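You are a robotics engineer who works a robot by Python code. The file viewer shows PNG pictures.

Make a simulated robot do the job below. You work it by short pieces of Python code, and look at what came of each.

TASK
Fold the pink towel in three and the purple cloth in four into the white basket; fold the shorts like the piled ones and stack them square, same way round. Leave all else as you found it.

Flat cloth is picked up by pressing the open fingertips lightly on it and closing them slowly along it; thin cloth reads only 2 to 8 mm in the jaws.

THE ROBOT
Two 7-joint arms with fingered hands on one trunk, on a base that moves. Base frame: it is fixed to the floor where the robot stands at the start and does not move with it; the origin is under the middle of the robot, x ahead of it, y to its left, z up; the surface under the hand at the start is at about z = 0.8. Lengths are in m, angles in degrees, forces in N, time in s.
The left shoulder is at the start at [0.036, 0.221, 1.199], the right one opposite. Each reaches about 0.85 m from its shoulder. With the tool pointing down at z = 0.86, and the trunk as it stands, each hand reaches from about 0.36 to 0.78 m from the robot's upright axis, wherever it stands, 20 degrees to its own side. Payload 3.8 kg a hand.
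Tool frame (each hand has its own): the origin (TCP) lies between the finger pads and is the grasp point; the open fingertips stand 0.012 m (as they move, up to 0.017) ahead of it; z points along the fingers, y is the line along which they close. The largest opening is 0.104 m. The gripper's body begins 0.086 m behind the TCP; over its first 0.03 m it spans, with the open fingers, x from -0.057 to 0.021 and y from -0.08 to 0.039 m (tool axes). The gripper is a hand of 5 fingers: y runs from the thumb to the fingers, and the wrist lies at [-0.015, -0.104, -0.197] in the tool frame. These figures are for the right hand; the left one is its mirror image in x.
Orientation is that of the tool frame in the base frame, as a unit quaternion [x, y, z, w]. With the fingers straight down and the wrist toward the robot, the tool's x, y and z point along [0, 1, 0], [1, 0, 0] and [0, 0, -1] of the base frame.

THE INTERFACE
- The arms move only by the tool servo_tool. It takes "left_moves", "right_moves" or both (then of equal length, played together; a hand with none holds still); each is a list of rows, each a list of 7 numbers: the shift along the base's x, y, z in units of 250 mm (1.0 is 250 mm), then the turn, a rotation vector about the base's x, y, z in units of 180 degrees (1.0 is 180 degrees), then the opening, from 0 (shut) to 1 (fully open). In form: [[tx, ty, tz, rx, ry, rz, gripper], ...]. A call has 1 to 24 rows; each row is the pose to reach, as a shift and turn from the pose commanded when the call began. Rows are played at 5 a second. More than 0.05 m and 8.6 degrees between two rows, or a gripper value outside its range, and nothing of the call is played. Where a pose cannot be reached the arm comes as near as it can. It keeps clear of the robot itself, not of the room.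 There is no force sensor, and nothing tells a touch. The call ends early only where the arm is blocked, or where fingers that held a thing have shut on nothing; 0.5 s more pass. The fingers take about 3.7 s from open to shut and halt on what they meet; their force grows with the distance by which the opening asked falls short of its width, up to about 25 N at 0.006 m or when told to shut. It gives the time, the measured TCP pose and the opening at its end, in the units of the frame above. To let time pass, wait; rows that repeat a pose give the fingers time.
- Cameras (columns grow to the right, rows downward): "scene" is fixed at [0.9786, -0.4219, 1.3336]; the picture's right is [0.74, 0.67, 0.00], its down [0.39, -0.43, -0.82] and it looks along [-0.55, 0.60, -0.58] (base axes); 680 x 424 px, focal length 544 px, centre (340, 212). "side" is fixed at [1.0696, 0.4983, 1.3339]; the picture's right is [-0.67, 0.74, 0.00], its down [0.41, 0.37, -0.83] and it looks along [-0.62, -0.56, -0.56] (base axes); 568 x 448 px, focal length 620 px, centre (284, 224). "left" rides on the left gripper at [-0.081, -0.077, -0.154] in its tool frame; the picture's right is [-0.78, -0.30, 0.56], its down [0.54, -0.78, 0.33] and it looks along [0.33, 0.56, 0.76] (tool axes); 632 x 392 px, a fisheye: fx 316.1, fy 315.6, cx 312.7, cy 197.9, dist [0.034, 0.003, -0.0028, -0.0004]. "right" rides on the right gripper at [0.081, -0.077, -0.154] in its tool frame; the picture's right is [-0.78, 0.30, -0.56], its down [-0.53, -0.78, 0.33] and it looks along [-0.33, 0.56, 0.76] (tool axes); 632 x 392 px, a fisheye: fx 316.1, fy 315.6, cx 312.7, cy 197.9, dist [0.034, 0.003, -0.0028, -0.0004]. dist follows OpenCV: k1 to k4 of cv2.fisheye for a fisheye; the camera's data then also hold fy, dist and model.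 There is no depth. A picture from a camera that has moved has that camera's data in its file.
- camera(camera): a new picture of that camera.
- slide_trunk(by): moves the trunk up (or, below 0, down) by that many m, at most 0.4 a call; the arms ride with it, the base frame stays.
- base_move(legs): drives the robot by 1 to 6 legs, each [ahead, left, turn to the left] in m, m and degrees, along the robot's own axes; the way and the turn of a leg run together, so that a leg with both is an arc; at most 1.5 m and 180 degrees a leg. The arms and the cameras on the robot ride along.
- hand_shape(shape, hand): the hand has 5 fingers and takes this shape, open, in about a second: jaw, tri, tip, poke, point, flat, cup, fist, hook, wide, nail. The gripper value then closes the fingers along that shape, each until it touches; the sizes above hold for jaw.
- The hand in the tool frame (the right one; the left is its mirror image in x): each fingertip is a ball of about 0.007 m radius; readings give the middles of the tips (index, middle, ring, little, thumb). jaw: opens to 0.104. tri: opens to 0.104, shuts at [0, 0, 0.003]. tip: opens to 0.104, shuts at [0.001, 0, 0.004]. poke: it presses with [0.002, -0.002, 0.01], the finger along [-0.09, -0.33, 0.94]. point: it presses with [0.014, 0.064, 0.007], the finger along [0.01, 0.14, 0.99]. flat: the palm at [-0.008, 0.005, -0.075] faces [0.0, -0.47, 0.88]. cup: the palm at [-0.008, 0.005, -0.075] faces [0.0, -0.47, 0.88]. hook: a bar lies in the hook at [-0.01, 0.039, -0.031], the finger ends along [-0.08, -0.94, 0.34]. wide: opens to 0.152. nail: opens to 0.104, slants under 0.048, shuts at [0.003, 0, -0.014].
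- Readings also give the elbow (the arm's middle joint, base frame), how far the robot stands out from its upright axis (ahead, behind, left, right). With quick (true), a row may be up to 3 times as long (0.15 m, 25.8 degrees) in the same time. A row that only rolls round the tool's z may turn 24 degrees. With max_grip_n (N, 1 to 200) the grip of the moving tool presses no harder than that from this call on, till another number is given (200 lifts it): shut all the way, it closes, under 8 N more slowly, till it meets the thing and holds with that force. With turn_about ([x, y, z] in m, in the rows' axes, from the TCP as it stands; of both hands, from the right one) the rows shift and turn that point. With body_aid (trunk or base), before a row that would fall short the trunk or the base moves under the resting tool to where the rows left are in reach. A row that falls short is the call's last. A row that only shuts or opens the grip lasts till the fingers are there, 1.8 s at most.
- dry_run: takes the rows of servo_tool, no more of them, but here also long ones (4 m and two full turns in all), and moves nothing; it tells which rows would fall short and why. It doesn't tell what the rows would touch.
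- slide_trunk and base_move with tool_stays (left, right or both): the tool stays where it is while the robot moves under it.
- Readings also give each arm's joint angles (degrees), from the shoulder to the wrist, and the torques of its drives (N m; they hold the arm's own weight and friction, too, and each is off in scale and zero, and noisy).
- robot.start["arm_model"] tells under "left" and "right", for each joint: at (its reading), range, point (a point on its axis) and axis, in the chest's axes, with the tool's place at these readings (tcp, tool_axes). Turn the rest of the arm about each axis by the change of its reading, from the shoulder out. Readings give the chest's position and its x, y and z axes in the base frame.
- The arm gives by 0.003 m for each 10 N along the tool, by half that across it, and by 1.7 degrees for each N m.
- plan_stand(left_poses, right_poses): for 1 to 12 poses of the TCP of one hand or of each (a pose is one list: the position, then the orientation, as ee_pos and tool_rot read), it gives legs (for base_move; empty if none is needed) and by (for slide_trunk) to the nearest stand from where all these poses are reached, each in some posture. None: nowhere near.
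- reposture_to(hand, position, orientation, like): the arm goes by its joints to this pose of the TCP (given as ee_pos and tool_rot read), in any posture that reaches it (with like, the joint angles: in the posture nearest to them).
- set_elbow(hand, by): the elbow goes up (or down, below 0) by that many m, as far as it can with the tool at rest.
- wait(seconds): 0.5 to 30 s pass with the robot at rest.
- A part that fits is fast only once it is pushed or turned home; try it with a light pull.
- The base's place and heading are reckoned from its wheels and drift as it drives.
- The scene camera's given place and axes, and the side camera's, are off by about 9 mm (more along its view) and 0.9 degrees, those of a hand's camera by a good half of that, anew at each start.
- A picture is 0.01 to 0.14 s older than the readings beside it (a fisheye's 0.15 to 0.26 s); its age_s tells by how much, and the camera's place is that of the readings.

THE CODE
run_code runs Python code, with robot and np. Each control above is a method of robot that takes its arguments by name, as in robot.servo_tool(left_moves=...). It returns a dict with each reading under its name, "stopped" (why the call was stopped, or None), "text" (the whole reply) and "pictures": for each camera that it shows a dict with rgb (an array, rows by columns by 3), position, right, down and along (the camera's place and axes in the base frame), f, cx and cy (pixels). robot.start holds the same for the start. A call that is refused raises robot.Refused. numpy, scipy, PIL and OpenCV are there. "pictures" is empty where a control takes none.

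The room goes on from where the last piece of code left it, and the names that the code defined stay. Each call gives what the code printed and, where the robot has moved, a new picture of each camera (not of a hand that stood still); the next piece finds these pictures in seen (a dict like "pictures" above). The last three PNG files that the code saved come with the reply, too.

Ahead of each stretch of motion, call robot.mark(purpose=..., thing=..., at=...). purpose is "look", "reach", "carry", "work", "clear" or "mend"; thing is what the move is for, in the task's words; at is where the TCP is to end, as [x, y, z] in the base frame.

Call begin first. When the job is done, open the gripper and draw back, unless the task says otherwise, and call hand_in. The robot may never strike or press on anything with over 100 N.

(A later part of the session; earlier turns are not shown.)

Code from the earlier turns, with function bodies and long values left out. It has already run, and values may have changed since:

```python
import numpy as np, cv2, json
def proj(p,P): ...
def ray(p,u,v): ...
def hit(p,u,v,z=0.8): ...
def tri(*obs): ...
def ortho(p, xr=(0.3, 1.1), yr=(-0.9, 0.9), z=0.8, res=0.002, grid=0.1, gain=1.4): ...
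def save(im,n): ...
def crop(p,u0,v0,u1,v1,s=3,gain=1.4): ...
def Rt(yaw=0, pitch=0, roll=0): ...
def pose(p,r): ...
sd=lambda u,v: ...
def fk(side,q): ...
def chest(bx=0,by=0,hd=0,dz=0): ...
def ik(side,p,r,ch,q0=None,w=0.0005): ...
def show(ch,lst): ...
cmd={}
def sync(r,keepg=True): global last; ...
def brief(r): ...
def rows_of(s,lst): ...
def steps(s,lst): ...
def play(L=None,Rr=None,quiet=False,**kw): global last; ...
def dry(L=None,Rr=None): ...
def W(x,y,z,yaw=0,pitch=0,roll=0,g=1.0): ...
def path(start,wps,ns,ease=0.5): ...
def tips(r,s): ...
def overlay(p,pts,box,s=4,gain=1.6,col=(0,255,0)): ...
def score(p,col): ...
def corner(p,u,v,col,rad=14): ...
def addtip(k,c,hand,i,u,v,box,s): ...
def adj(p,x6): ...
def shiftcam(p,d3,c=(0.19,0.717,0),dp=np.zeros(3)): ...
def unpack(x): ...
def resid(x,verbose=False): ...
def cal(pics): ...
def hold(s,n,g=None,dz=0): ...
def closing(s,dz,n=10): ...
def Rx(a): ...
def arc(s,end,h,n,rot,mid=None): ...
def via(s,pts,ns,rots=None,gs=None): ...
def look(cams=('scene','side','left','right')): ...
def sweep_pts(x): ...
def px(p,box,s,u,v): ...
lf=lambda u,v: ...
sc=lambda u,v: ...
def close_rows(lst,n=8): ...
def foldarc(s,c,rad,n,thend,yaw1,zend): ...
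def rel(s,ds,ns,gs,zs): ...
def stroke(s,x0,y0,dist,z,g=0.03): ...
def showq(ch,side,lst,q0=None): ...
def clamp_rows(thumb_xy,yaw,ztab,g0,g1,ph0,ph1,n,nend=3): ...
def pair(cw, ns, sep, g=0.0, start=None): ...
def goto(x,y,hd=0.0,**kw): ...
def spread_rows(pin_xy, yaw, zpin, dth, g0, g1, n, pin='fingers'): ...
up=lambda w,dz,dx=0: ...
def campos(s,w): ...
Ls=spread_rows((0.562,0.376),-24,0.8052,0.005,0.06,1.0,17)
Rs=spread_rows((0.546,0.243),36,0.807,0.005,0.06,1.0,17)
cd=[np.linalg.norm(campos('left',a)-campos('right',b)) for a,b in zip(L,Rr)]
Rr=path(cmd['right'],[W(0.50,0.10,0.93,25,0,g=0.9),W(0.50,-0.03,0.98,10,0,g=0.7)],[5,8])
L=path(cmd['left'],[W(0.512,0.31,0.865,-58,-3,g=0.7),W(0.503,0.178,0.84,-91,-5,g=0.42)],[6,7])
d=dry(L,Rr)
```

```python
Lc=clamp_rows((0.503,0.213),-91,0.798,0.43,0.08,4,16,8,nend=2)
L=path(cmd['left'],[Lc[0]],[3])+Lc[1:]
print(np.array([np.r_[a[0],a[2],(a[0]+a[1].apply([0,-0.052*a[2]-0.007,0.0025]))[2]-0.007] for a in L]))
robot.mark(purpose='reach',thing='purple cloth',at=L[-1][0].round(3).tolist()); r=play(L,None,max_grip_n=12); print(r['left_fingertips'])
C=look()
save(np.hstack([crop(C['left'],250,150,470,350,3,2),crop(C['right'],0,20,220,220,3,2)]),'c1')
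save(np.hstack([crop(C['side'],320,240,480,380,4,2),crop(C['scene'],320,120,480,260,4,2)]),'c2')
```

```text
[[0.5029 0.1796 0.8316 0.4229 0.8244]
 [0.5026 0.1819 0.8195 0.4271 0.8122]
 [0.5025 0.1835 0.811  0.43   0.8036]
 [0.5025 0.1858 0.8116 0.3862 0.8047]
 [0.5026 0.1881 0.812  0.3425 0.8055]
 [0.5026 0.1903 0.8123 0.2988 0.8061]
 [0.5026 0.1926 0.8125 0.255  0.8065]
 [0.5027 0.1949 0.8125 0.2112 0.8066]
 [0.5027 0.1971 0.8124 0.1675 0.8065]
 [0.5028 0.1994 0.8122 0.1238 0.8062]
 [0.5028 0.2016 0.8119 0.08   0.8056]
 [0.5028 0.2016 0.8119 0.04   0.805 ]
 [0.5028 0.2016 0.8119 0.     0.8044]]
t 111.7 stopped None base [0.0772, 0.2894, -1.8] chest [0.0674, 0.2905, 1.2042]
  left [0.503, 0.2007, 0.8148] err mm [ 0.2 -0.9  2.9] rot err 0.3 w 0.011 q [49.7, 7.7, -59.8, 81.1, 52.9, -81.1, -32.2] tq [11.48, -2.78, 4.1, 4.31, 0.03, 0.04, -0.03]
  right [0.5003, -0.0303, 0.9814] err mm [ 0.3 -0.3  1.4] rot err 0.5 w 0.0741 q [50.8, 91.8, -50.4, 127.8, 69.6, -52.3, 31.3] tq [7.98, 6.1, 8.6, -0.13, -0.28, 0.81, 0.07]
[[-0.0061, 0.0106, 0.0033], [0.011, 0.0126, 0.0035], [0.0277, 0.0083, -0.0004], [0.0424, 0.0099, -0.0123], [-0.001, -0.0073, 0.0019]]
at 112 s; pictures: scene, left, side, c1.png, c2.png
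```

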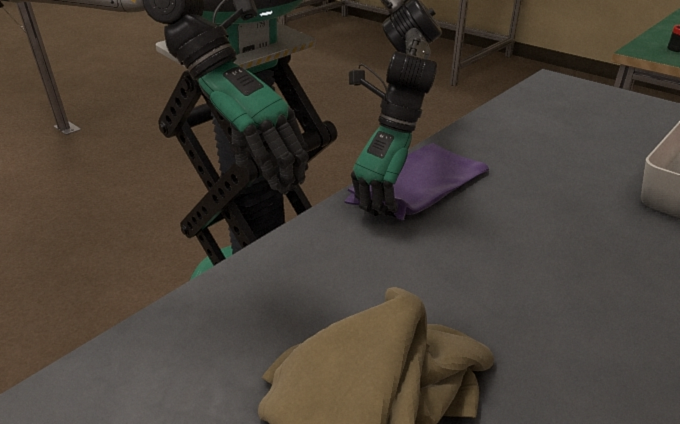

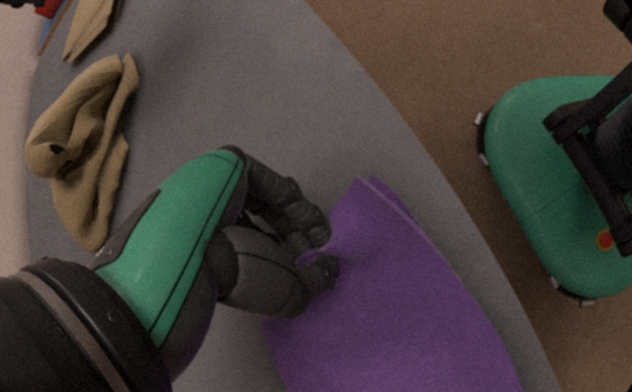

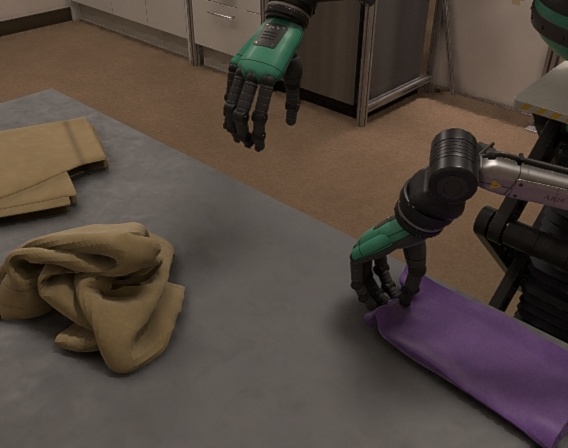

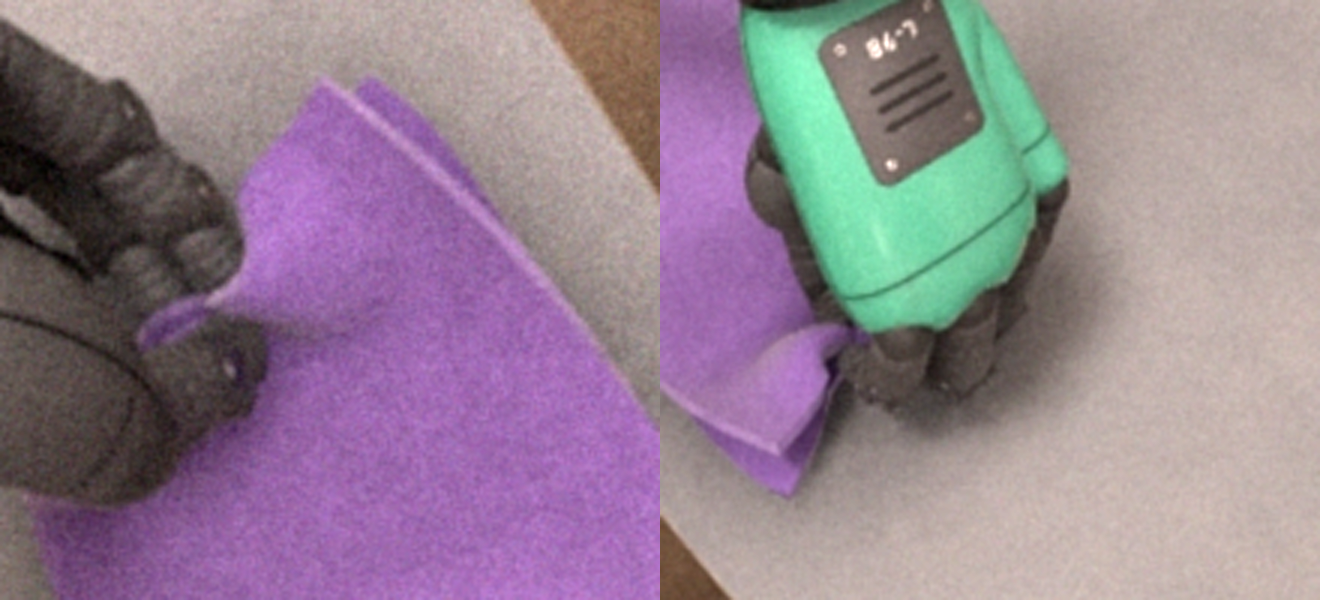

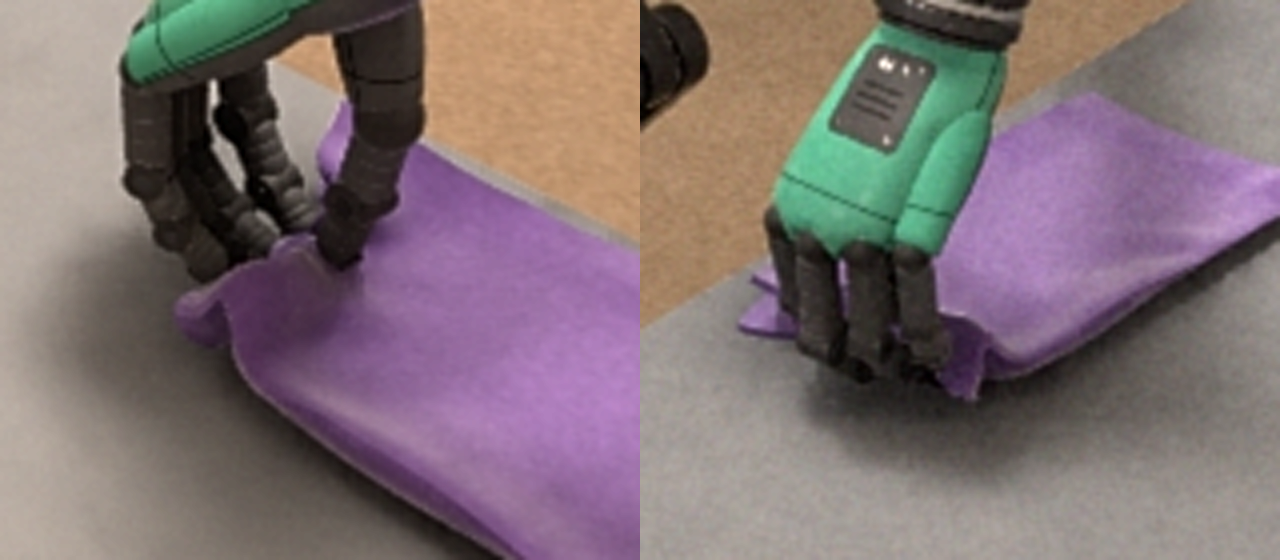

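```python
L=path(cmd['left'],[W(0.504,0.222,0.862,-91,-10,g=0),W(0.507,0.295,0.905,-92,3,g=0)],[4,4])
robot.mark(purpose='work',thing='purple cloth',at=[0.51,0.39,0.838]); r=play(L,None)
C=look()
save(np.hstack([crop(C['left'],250,150,470,350,3,2),crop(C['right'],0,0,220,200,3,2)]),'c1')
save(np.hstack([crop(C['side'],388,260,568,448,4,2),crop(C['scene'],330,70,510,258,4,2)]),'c2')
```

```text
t 113.8 stopped None base [0.0772, 0.2894, -1.8] chest [0.0676, 0.2907, 1.2042]
  left [0.5071, 0.2948, 0.9065] err mm [ 0.1 -0.2  1.5] rot err 0.3 w 0.0068 q [41.4, 27.8, -40.2, 102.3, 73.5, -81.3, -42.1] tq [12.55, -0.36, 5.02, 5.15, 0.54, 0.48, 0.04]
  right [0.5003, -0.0302, 0.9814] err mm [ 0.3 -0.2  1.4] rot err 0.4 w 0.0741 q [50.8, 91.8, -50.4, 127.8, 69.7, -52.2, 31.3] tq [8.18, 5.9, 9.07, -0.05, -0.32, 0.77, 0.14]
at 114 s; pictures: scene, left, side, c1.png, c2.png
```

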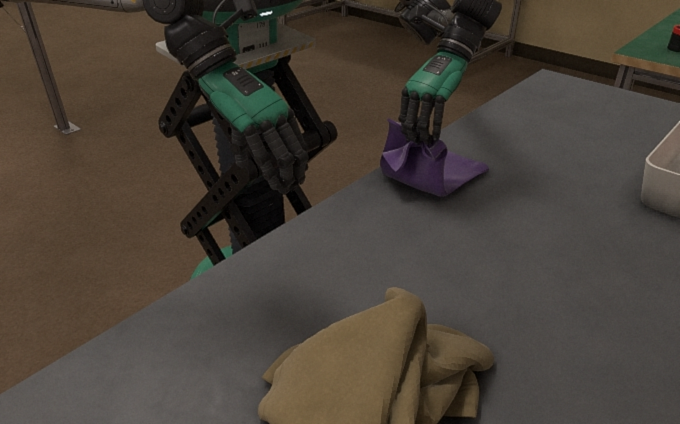

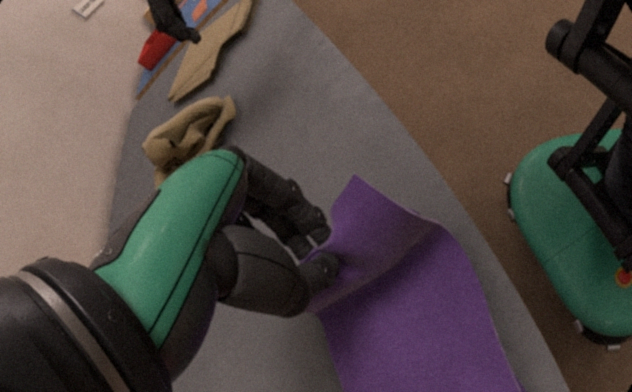

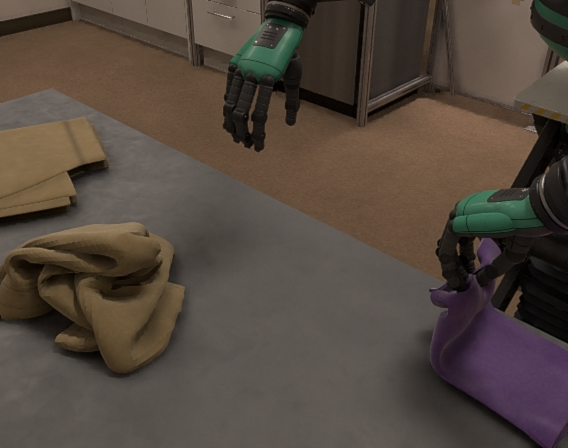

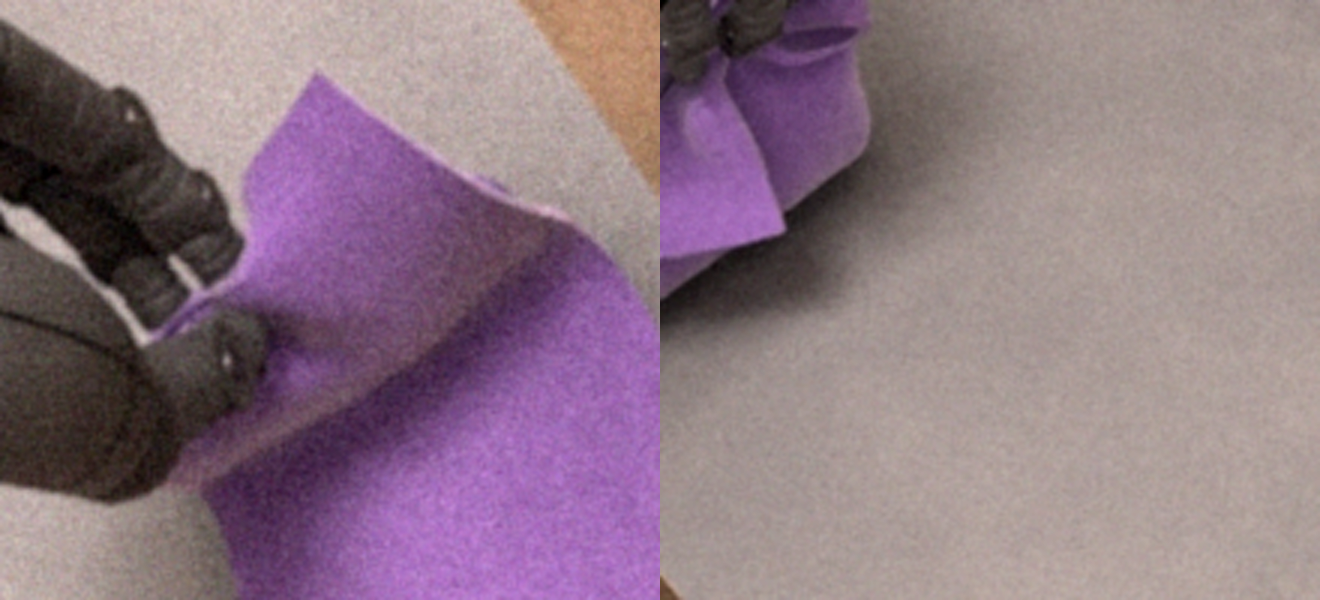

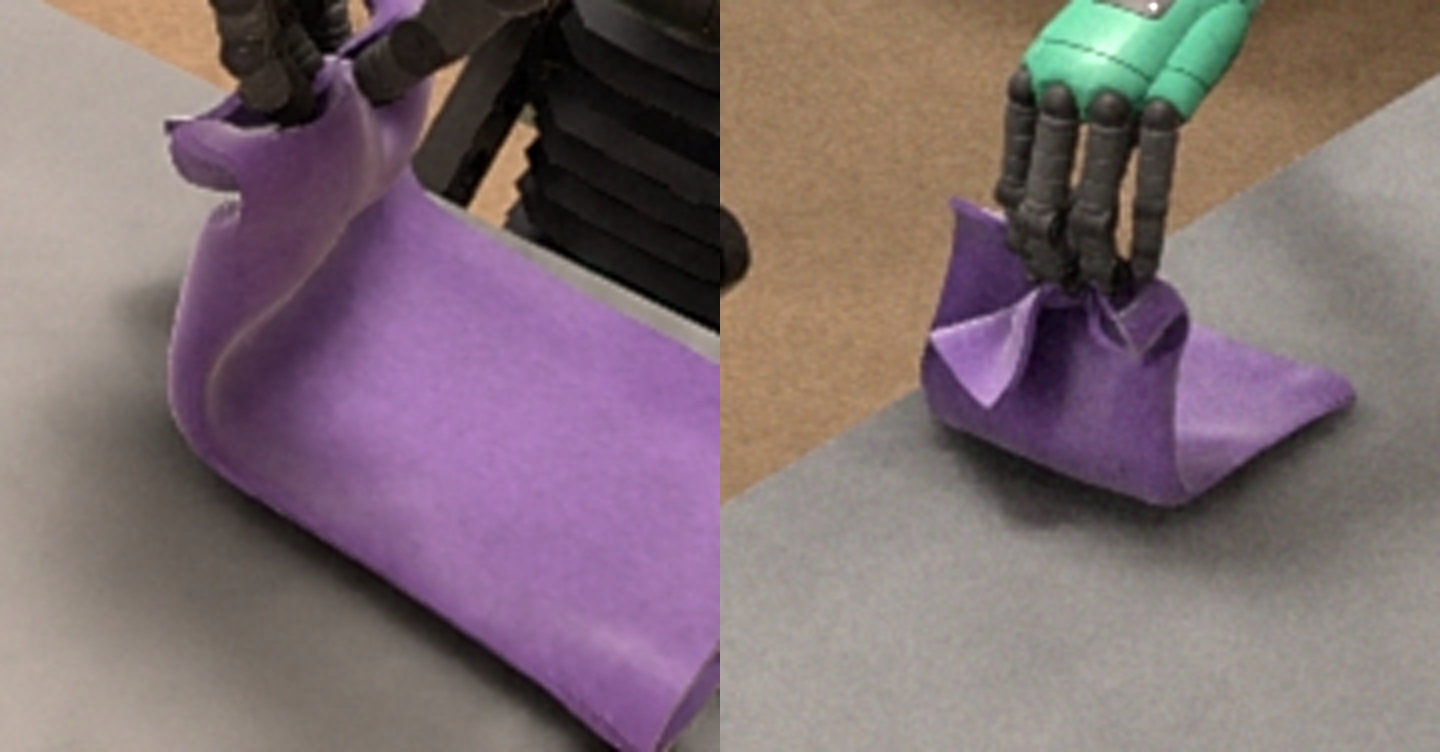

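```python
L=path(cmd['left'],[W(0.510,0.358,0.882,-92,16,g=0),W(0.512,0.395,0.84,-92,28,g=0)],[3,4])
d=dry(L,None)
if 'every row' in d['text']:
    r=play(L,None)
    C=look()
    save(np.hstack([ortho(C[c],xr=(0.4,0.7),yr=(0.2,0.5),z=0.81,res=0.00075,grid=0.05) for c in ('scene','side','left')]),'o1')
    save(np.hstack([crop(C['side'],388,260,568,448,4,2),crop(C['scene'],360,70,540,258,4,2)]),'c2')
```

```text
every row is in reach
left fingertips at the last pose, as now bent (base frame): [[0.505, 0.383, 0.844], [0.522, 0.384, 0.843], [0.54, 0.388, 0.844], [0.555, 0.393, 0.855], [0.51, 0.4, 0.838]]
t 116.6 stopped None base [0.0772, 0.2894, -1.8] chest [0.0677, 0.2907, 1.2042]
  left [0.5118, 0.3948, 0.8409] err mm [-0.2 -0.2  0.9] rot err 0.1 w 0.0068 q [21.4, 34.9, -21.1, 88.9, 101.3, -76.5, -80.2] tq [10.52, 5.18, 4.74, 6.17, 0.94, 0.08, 0.08]
  right [0.5002, -0.0302, 0.9817] err mm [ 0.2 -0.2  1.7] rot err 0.4 w 0.0741 q [50.8, 91.9, -50.4, 127.8, 69.7, -52.2, 31.3] tq [7.84, 5.5, 8.74, -0.58, -0.29, 0.81, 0.07]
at 117 s; pictures: scene, left, side, o1.png, c2.png
```

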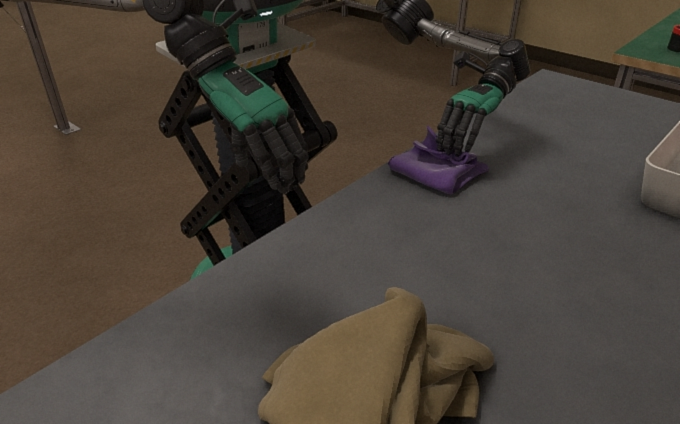

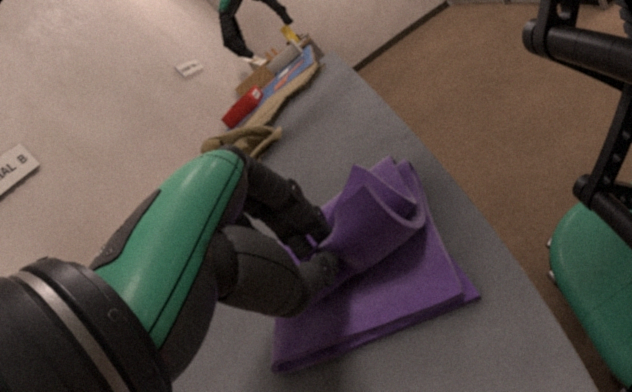

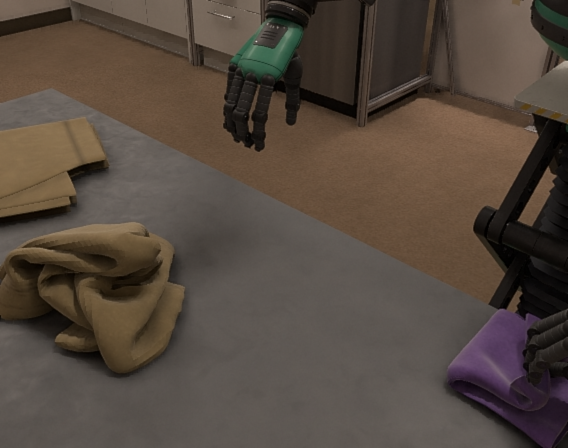

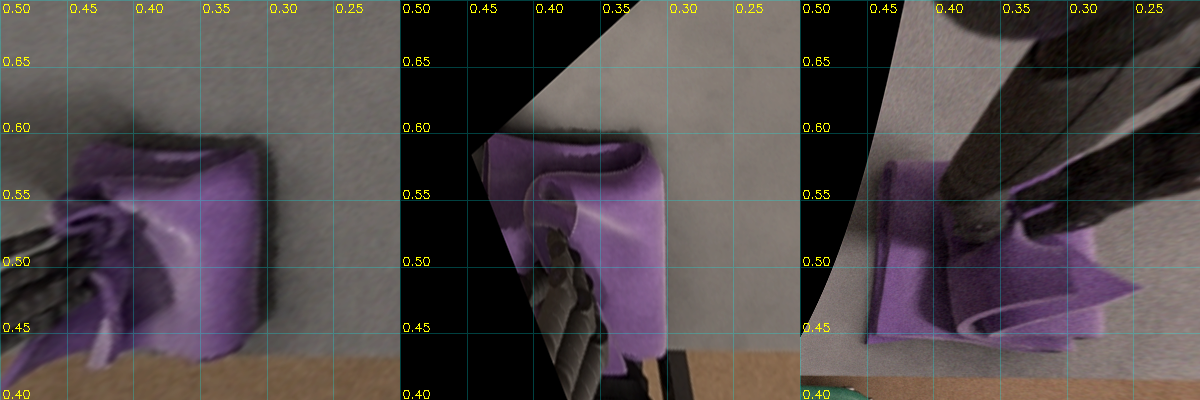

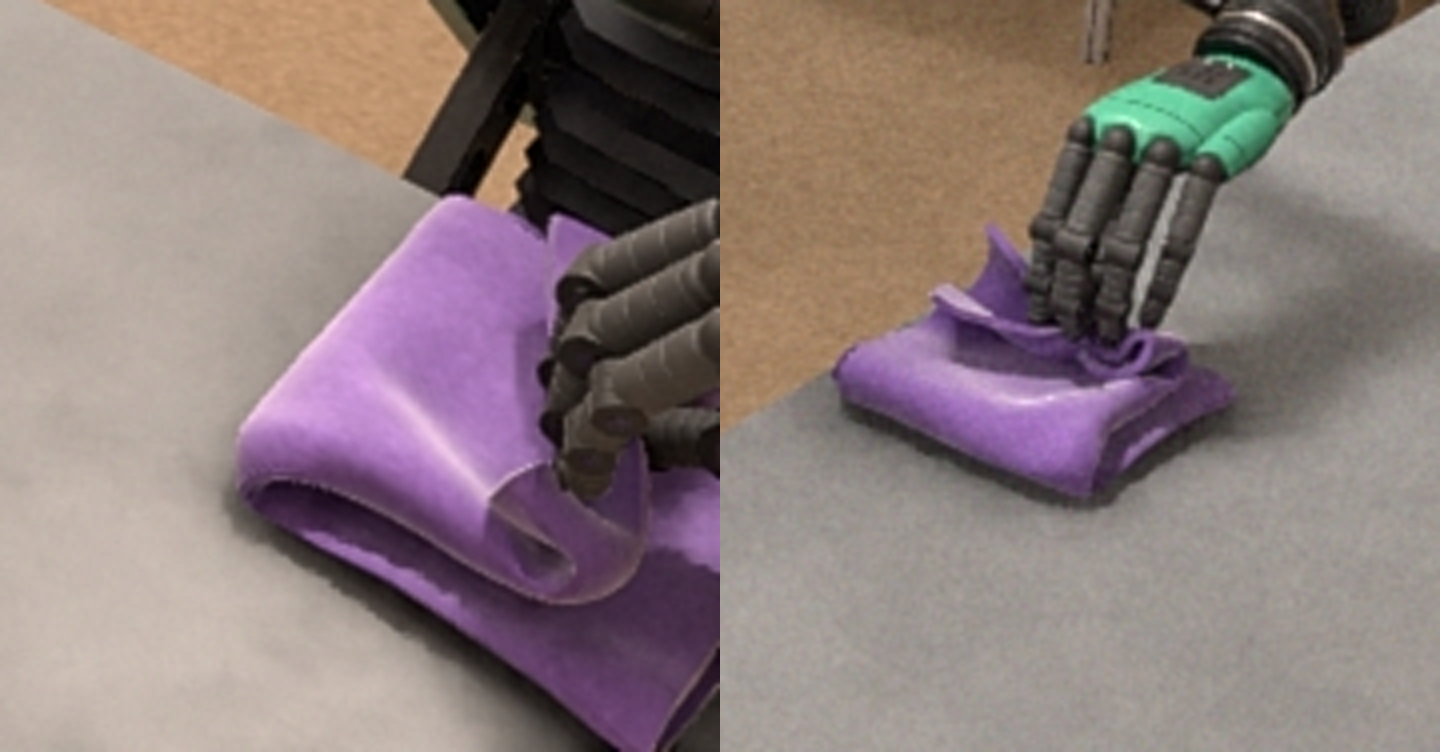

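```python
L=path(cmd['left'],[W(0.512,0.411,0.84,-92,28,g=0),W(0.512,0.42,0.843,-92,24,g=0.25),W(0.512,0.455,0.84,-92,10,g=0.3),W(0.512,0.475,0.865,-92,5,g=0.3)],[2,4,3,2])
robot.mark(purpose='clear',thing='purple cloth',at=[0.512,0.475,0.865]); r=play(L,None)
C=look()
save(np.hstack([ortho(C[c],xr=(0.4,0.7),yr=(0.2,0.5),z=0.815,res=0.00075,grid=0.05) for c in ('scene','side','left')]),'o1')
save(np.hstack([crop(C['side'],388,260,568,448,4,2),crop(C['scene'],360,70,540,258,4,2)]),'c2')
```

```text
t 119.3 stopped None base [0.0772, 0.2894, -1.8] chest [0.0673, 0.2907, 1.2046]
  left [0.5122, 0.4755, 0.8663] err mm [0.2 0.5 1.3] rot err 0.2 w 0.03 q [27.6, 47.6, -24.9, 98.6, 90.4, -81.7, -66.5] tq [10.56, 6.39, 5.77, 4.8, 0.83, 0.24, 0.06]
  right [0.4999, -0.0301, 0.982] err mm [-0.1 -0.1  2. ] rot err 0.4 w 0.0741 q [50.7, 91.8, -50.5, 127.8, 69.6, -52.2, 31.3] tq [8.06, 6.09, 8.76, -0.48, -0.29, 0.86, 0.11]
at 119 s; pictures: scene, left, side, o1.png, c2.png
```

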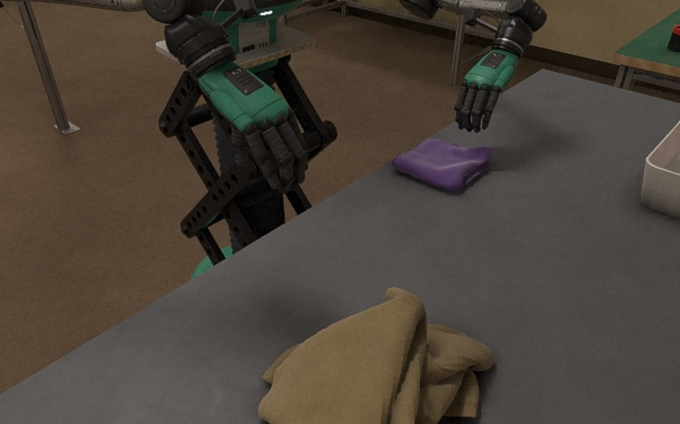

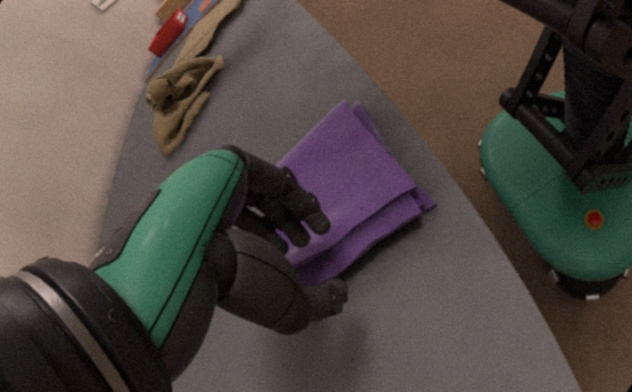

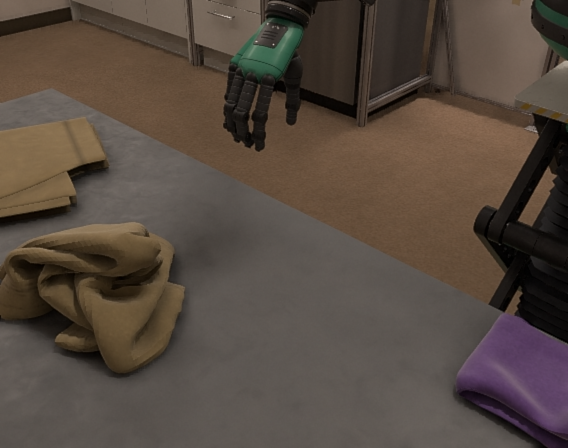

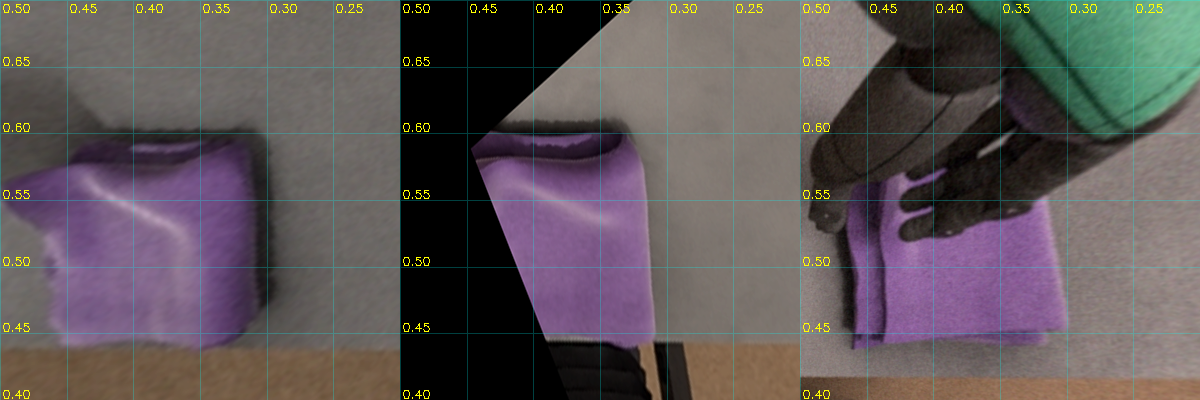

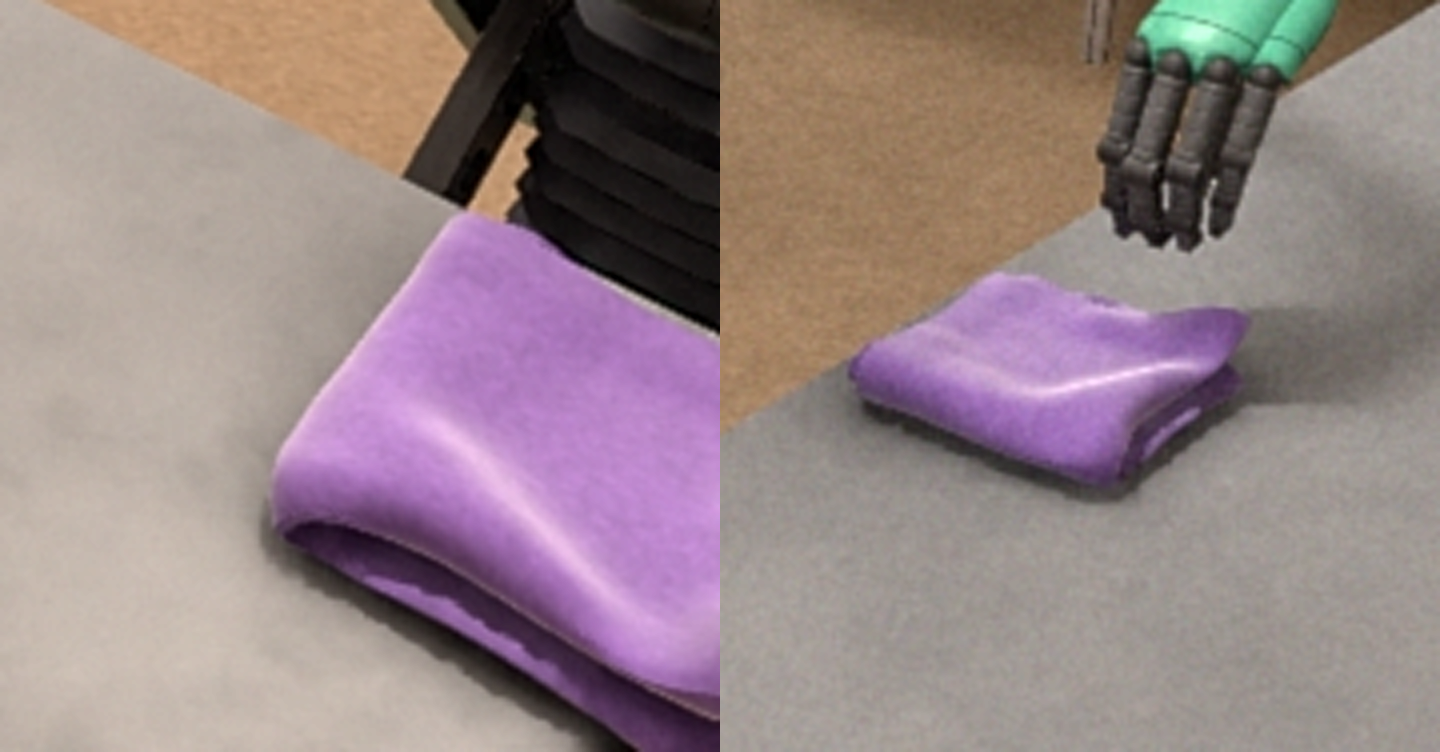

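```python
Lc=clamp_rows((0.514,0.363),-87,0.7988,0.5,0.16,15,27,8)
L=path(cmd['left'],[W(0.515,0.38,0.875,-89,-8,g=0.48),up(Lc[0],0.03),Lc[0]],[3,2,3])+Lc[1:]
d=dry(L,None)
if 'every row' in d['text']:
    robot.mark(purpose='reach',thing='purple cloth',at=L[-1][0].round(3).tolist()); r=play(L,None,max_grip_n=12); print(r['left_fingertips'])
    C=look()
    save(np.hstack([crop(C['side'],388,260,568,448,4,2),crop(C['scene'],360,70,540,258,4,2)]),'c2')
```

```text
every row is in reach
left fingertips at the last pose, as now bent (base frame): [[0.51, 0.33, 0.804], [0.527, 0.331, 0.804], [0.544, 0.33, 0.807], [0.559, 0.323, 0.817], [0.513, 0.37, 0.826]]
t 123.8 stopped None base [0.0772, 0.2894, -1.8] chest [0.0674, 0.2905, 1.2046]
  left [0.5145, 0.3476, 0.8181] err mm [-0.3 -0.6  1.8] rot err 0.4 w 0.0152 q [47.1, 24.0, -55.3, 92.6, 52.6, -91.2, -33.1] tq [11.71, -0.15, 5.04, 4.51, 0.04, 0.05, -0.01]
  right [0.5001, -0.0302, 0.9818] err mm [ 0.1 -0.2  1.8] rot err 0.4 w 0.0741 q [50.7, 91.8, -50.5, 127.8, 69.6, -52.2, 31.3] tq [7.7, 6.41, 8.36, -0.11, -0.35, 0.82, 0.07]
[[-0.0062, 0.0146, 0.0028], [0.0111, 0.0134, 0.0045], [0.0282, 0.0101, -0.0005], [0.0432, 0.0129, -0.0117], [-0.0004, -0.0081, 0.001]]
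at 124 s; pictures: scene, left, side, c2.png
```

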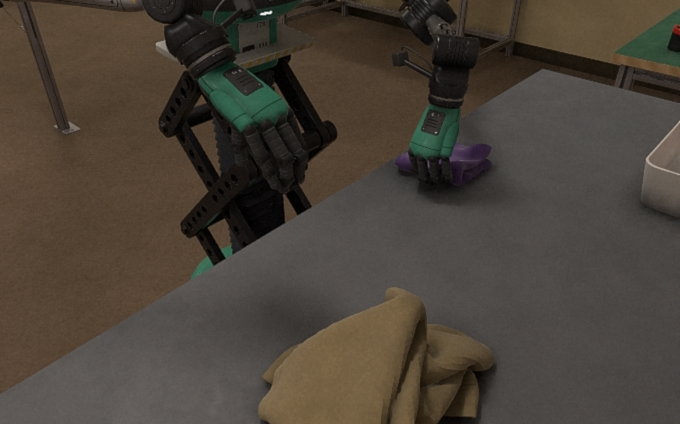

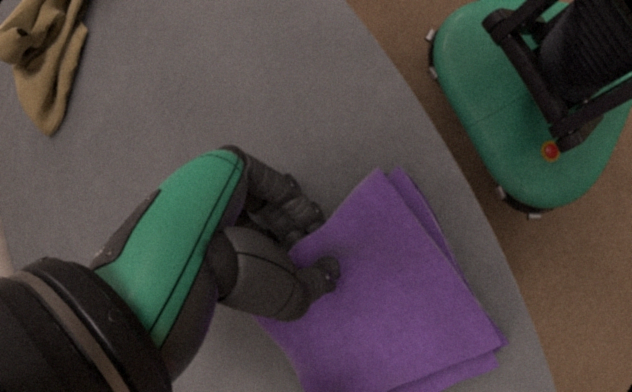

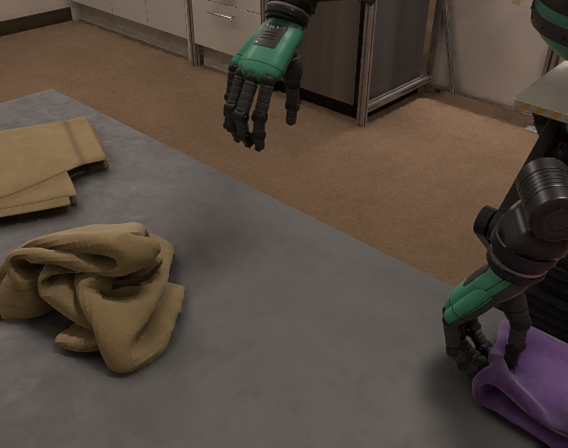

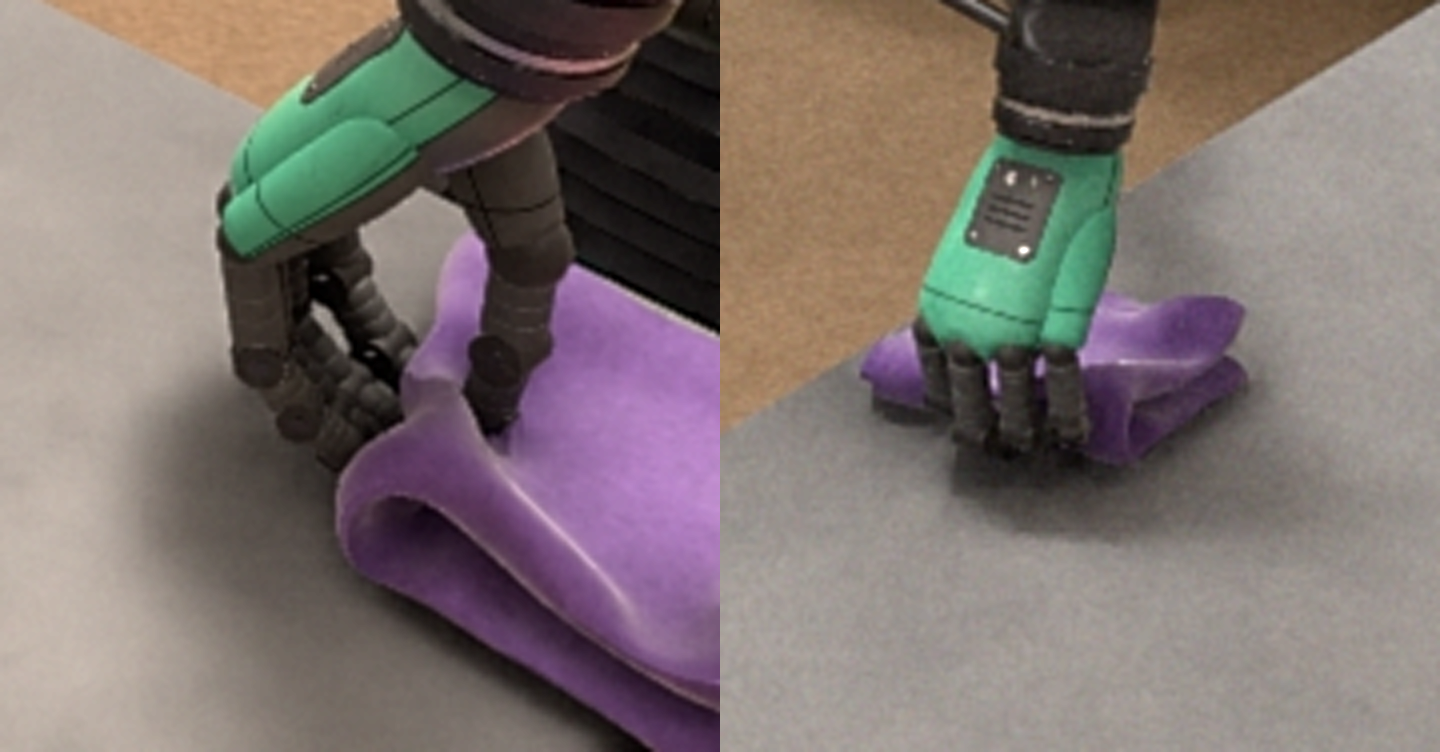

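```python
L=path(cmd['left'],[W(0.52,0.375,0.89,-80,-25,g=0),W(0.60,0.45,0.99,-42,-15,g=0),W(0.735,0.505,1.035,-2,-5,g=0)],[4,6,6])
d=dry(L,None)
if 'every row' in d['text']:
    robot.mark(purpose='carry',thing='purple cloth',at=[1.03,0.70,0.85]); r=play(L,None)
    C=look()
```

```text
every row is in reach
left fingertips at the last pose, as now bent (base frame): [[0.748, 0.498, 1.032], [0.749, 0.515, 1.031], [0.746, 0.532, 1.036], [0.749, 0.547, 1.048], [0.727, 0.504, 1.036]]
t 127.5 stopped None base [0.0772, 0.2894, -1.8] chest [0.0678, 0.2906, 1.2046]
  left [0.7349, 0.5053, 1.0363] err mm [-0.1  0.3  1.3] rot err 0.2 w 0.011 q [67.6, 26.9, -32.3, 72.4, 37.0, -89.0, 18.3] tq [16.51, 1.86, 4.48, 5.38, -0.32, 0.79, 0.09]
  right [0.5003, -0.0301, 0.9817] err mm [ 0.3 -0.1  1.7] rot err 0.4 w 0.0741 q [50.7, 91.8, -50.5, 127.8, 69.6, -52.2, 31.3] tq [7.9, 5.93, 8.62, -0.39, -0.25, 0.8, 0.07]
at 128 s; pictures: scene, left, side
```

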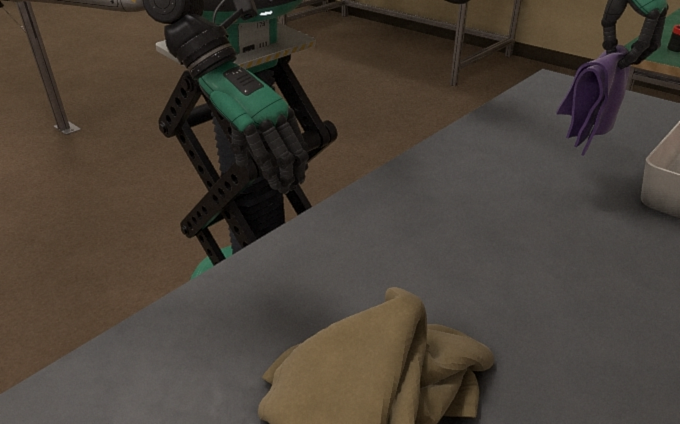

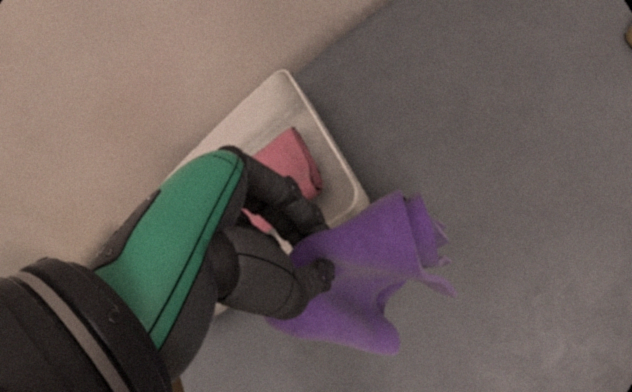

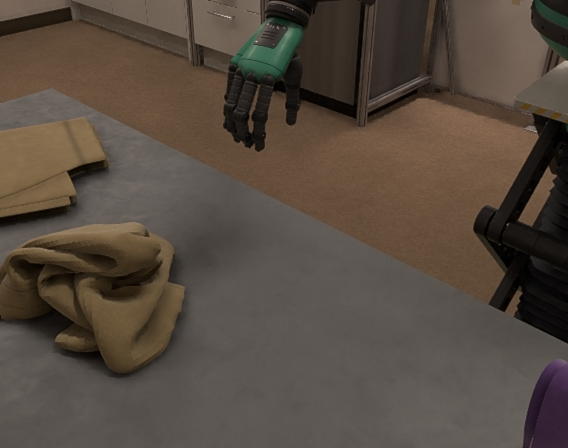

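```python
print([hit(C['scene'],583,155,z) for z in (0.89,0.90,0.91)])
robot.mark(purpose='carry',thing='purple cloth',at=[1.03,0.70,0.85])
r=goto(0.24,0.485,-1.1)
if not r['stopped']:
    r=robot.slide_trunk(by=-0.07); sync(r); brief(r)
C=look(('left','right','scene'))
save(ortho(C['left'],xr=(0.75,1.2),yr=(0.45,0.95),z=0.822,res=0.001,grid=0.05),'o1')
```

```text
[array([0.7469, 0.4471, 0.89  ]), array([0.7521, 0.4277, 0.9   ]), array([0.7573, 0.4084, 0.91  ])]
t 129.7 stopped None base [0.233, 0.4897, -1.4] chest [0.227, 0.4831, 1.2045]
  left [0.8921, 0.7044, 1.038] err mm [0. 0. 0.] rot err 0.0 w 0.0106 q [67.6, 26.9, -32.3, 72.4, 37.0, -88.9, 18.2] tq [16.16, 1.65, 4.61, 5.16, -0.37, 0.69, 0.14]
  right [0.6631, 0.1671, 0.9819] err mm [0. 0. 0.] rot err 0.0 w 0.0741 q [50.8, 91.8, -50.5, 127.8, 69.6, -52.2, 31.3] tq [7.55, 6.46, 8.59, -0.17, -0.23, 0.92, 0.05]
t 131.2 stopped None base [0.2329, 0.4897, -1.4] chest [0.2496, 0.4851, 1.133]
  left [0.8926, 0.707, 0.9684] err mm [0. 0. 0.] rot err 0.0 w 0.0106 q [65.7, 22.7, -21.4, 79.7, 28.4, -95.9, 14.8] tq [16.83, 0.98, 3.63, 5.27, -0.23, 0.72, -0.04]
  right [0.6636, 0.1689, 0.9138] err mm [0. 0. 0.] rot err 0.0 w 0.0741 q [38.4, 100.3, -35.6, 132.4, 71.9, -46.1, 34.1] tq [6.29, 7.18, 7.9, -1.44, -0.38, 0.88, 0.11]
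at 131 s; pictures: scene, right, left, side, o1.png
```

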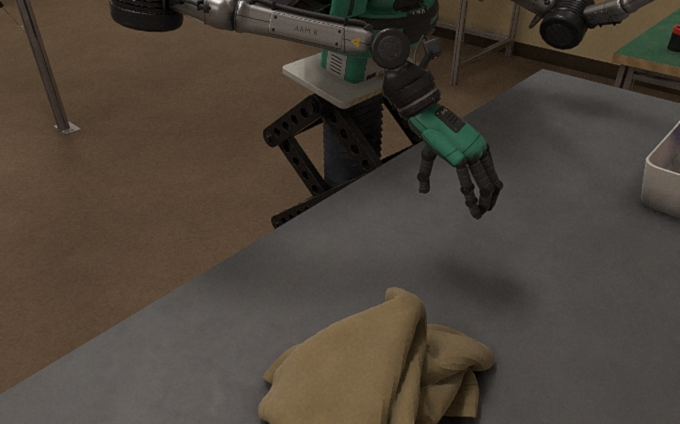

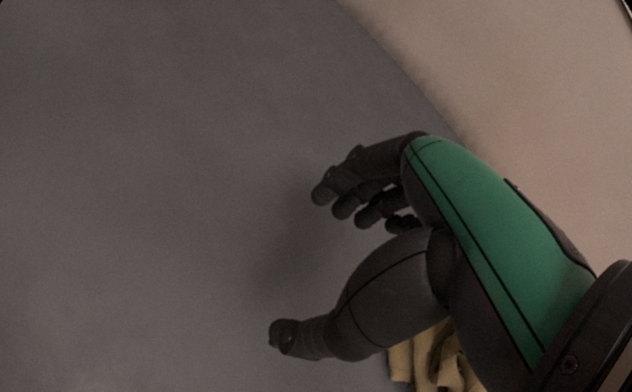

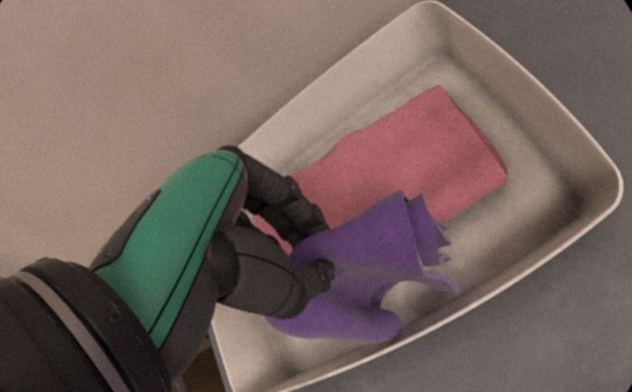

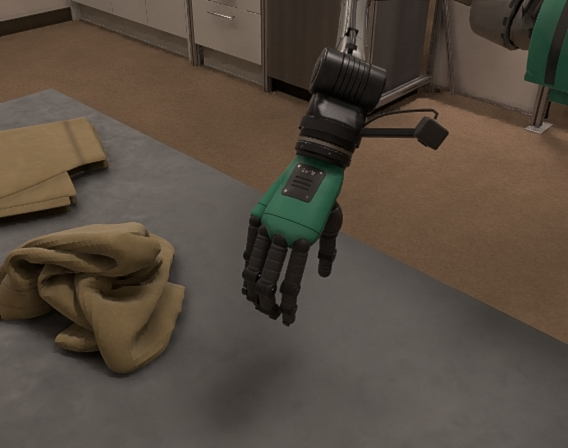

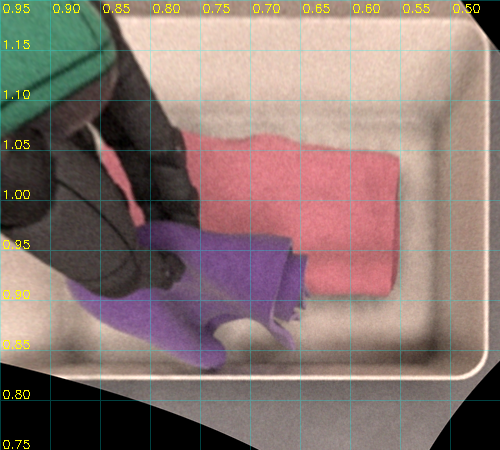

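```python
L=path(cmd['left'],[W(0.93,0.71,0.955,-1,-3,g=0),W(0.985,0.71,0.90,0,6,g=0),W(1.028,0.71,0.848,0,15,g=0)],[3,4,4])
L2=path(L[-1],[W(1.05,0.71,0.86,0,18,g=0.5)],[3])
d=dry(L+L2,None)
if 'every row' in d['text']:
    robot.mark(purpose='carry',thing='purple cloth',at=[1.028,0.71,0.848]); r=play(L,None)
    C=look(('left',))
    save(ortho(C['left'],xr=(0.75,1.2),yr=(0.45,0.95),z=0.835,res=0.001,grid=0.05),'o1')
```

```text
every row is in reach
left fingertips at the last pose, as now bent (base frame): [[1.064, 0.704, 0.86], [1.065, 0.721, 0.859], [1.059, 0.738, 0.86], [1.056, 0.752, 0.873], [1.044, 0.712, 0.856]]
t 135.9 stopped None base [0.2329, 0.4897, -1.4] chest [0.2503, 0.4848, 1.1328]
  left [1.0284, 0.7102, 0.8467] err mm [ 0.4  0.2 -1.3] rot err 0.6 w 0.0065 q [66.1, 14.0, -23.8, 45.8, 19.7, -46.8, 10.4] tq [17.41, 0.64, 2.33, 6.94, -0.22, 0.99, 0.07]
  right [0.6643, 0.1687, 0.9123] err mm [ 0.7 -0.2 -1.5] rot err 0.2 w 0.0741 q [38.3, 100.2, -35.7, 132.3, 71.8, -46.1, 34.1] tq [6.75, 7.24, 8.03, -0.89, -0.33, 0.79, 0.05]
at 136 s; pictures: scene, left, side, o1.png
```

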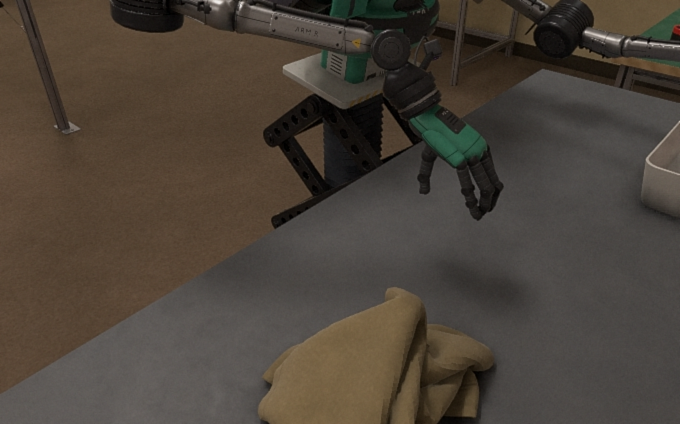

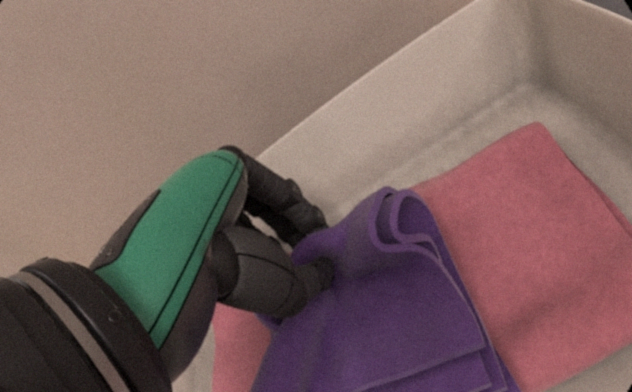

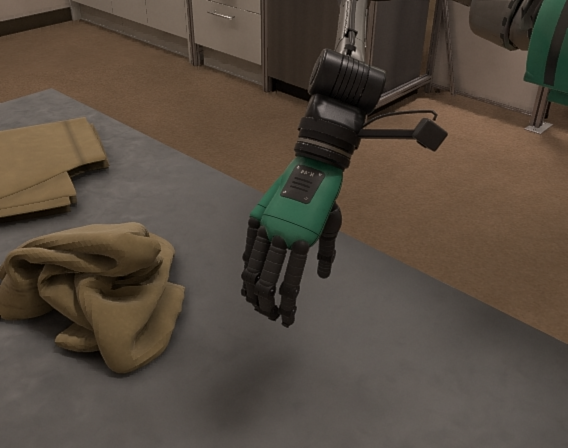

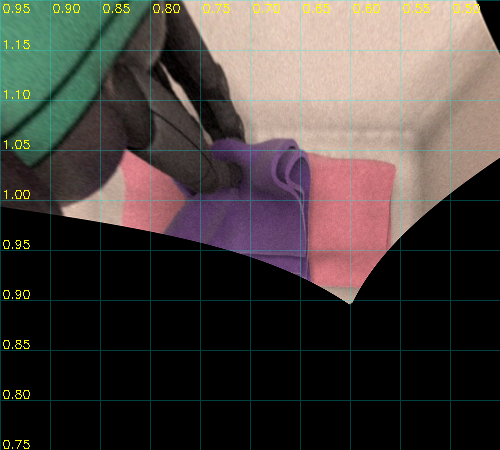

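```python
L=path(cmd['left'],[W(1.048,0.71,0.864,0,16,g=0.52),W(1.048,0.71,0.90,0,16,g=0.52),W(0.93,0.73,0.99,0,0,g=0.52)],[7,2,5])
d=dry(L,None)
if 'every row' in d['text']:
    robot.mark(purpose='clear',thing='purple cloth',at=[0.93,0.73,0.99]); r=play(L,None)
    C=look(('left',))
    save(ortho(C['left'],xr=(0.75,1.2),yr=(0.45,0.95),z=0.835,res=0.001,grid=0.05),'o1')
    save(crop(C['left'],250,60,530,340,3,1.6),'c1')
```

```text
every row is in reach
left fingertips at the last pose, as now bent (base frame): [[0.943, 0.723, 0.985], [0.944, 0.741, 0.984], [0.937, 0.758, 0.988], [0.938, 0.772, 1.0], [0.924, 0.732, 0.987]]
t 139.2 stopped None base [0.2329, 0.4897, -1.4] chest [0.2503, 0.485, 1.133]
  left [0.9306, 0.7304, 0.9887] err mm [ 0.6  0.4 -1.3] rot err 0.2 w 0.0543 q [69.9, 22.6, -20.5, 72.5, 27.3, -89.0, 12.1] tq [16.94, 1.27, 3.27, 5.58, -0.1, 0.65, -0.03]
  right [0.6643, 0.1689, 0.9123] err mm [ 0.7  0.  -1.5] rot err 0.1 w 0.0741 q [38.3, 100.2, -35.8, 132.2, 71.8, -46.1, 34.0] tq [6.68, 6.89, 7.8, -1.07, -0.4, 0.76, 0.15]
at 139 s; pictures: scene, left, side, o1.png, c1.png
```

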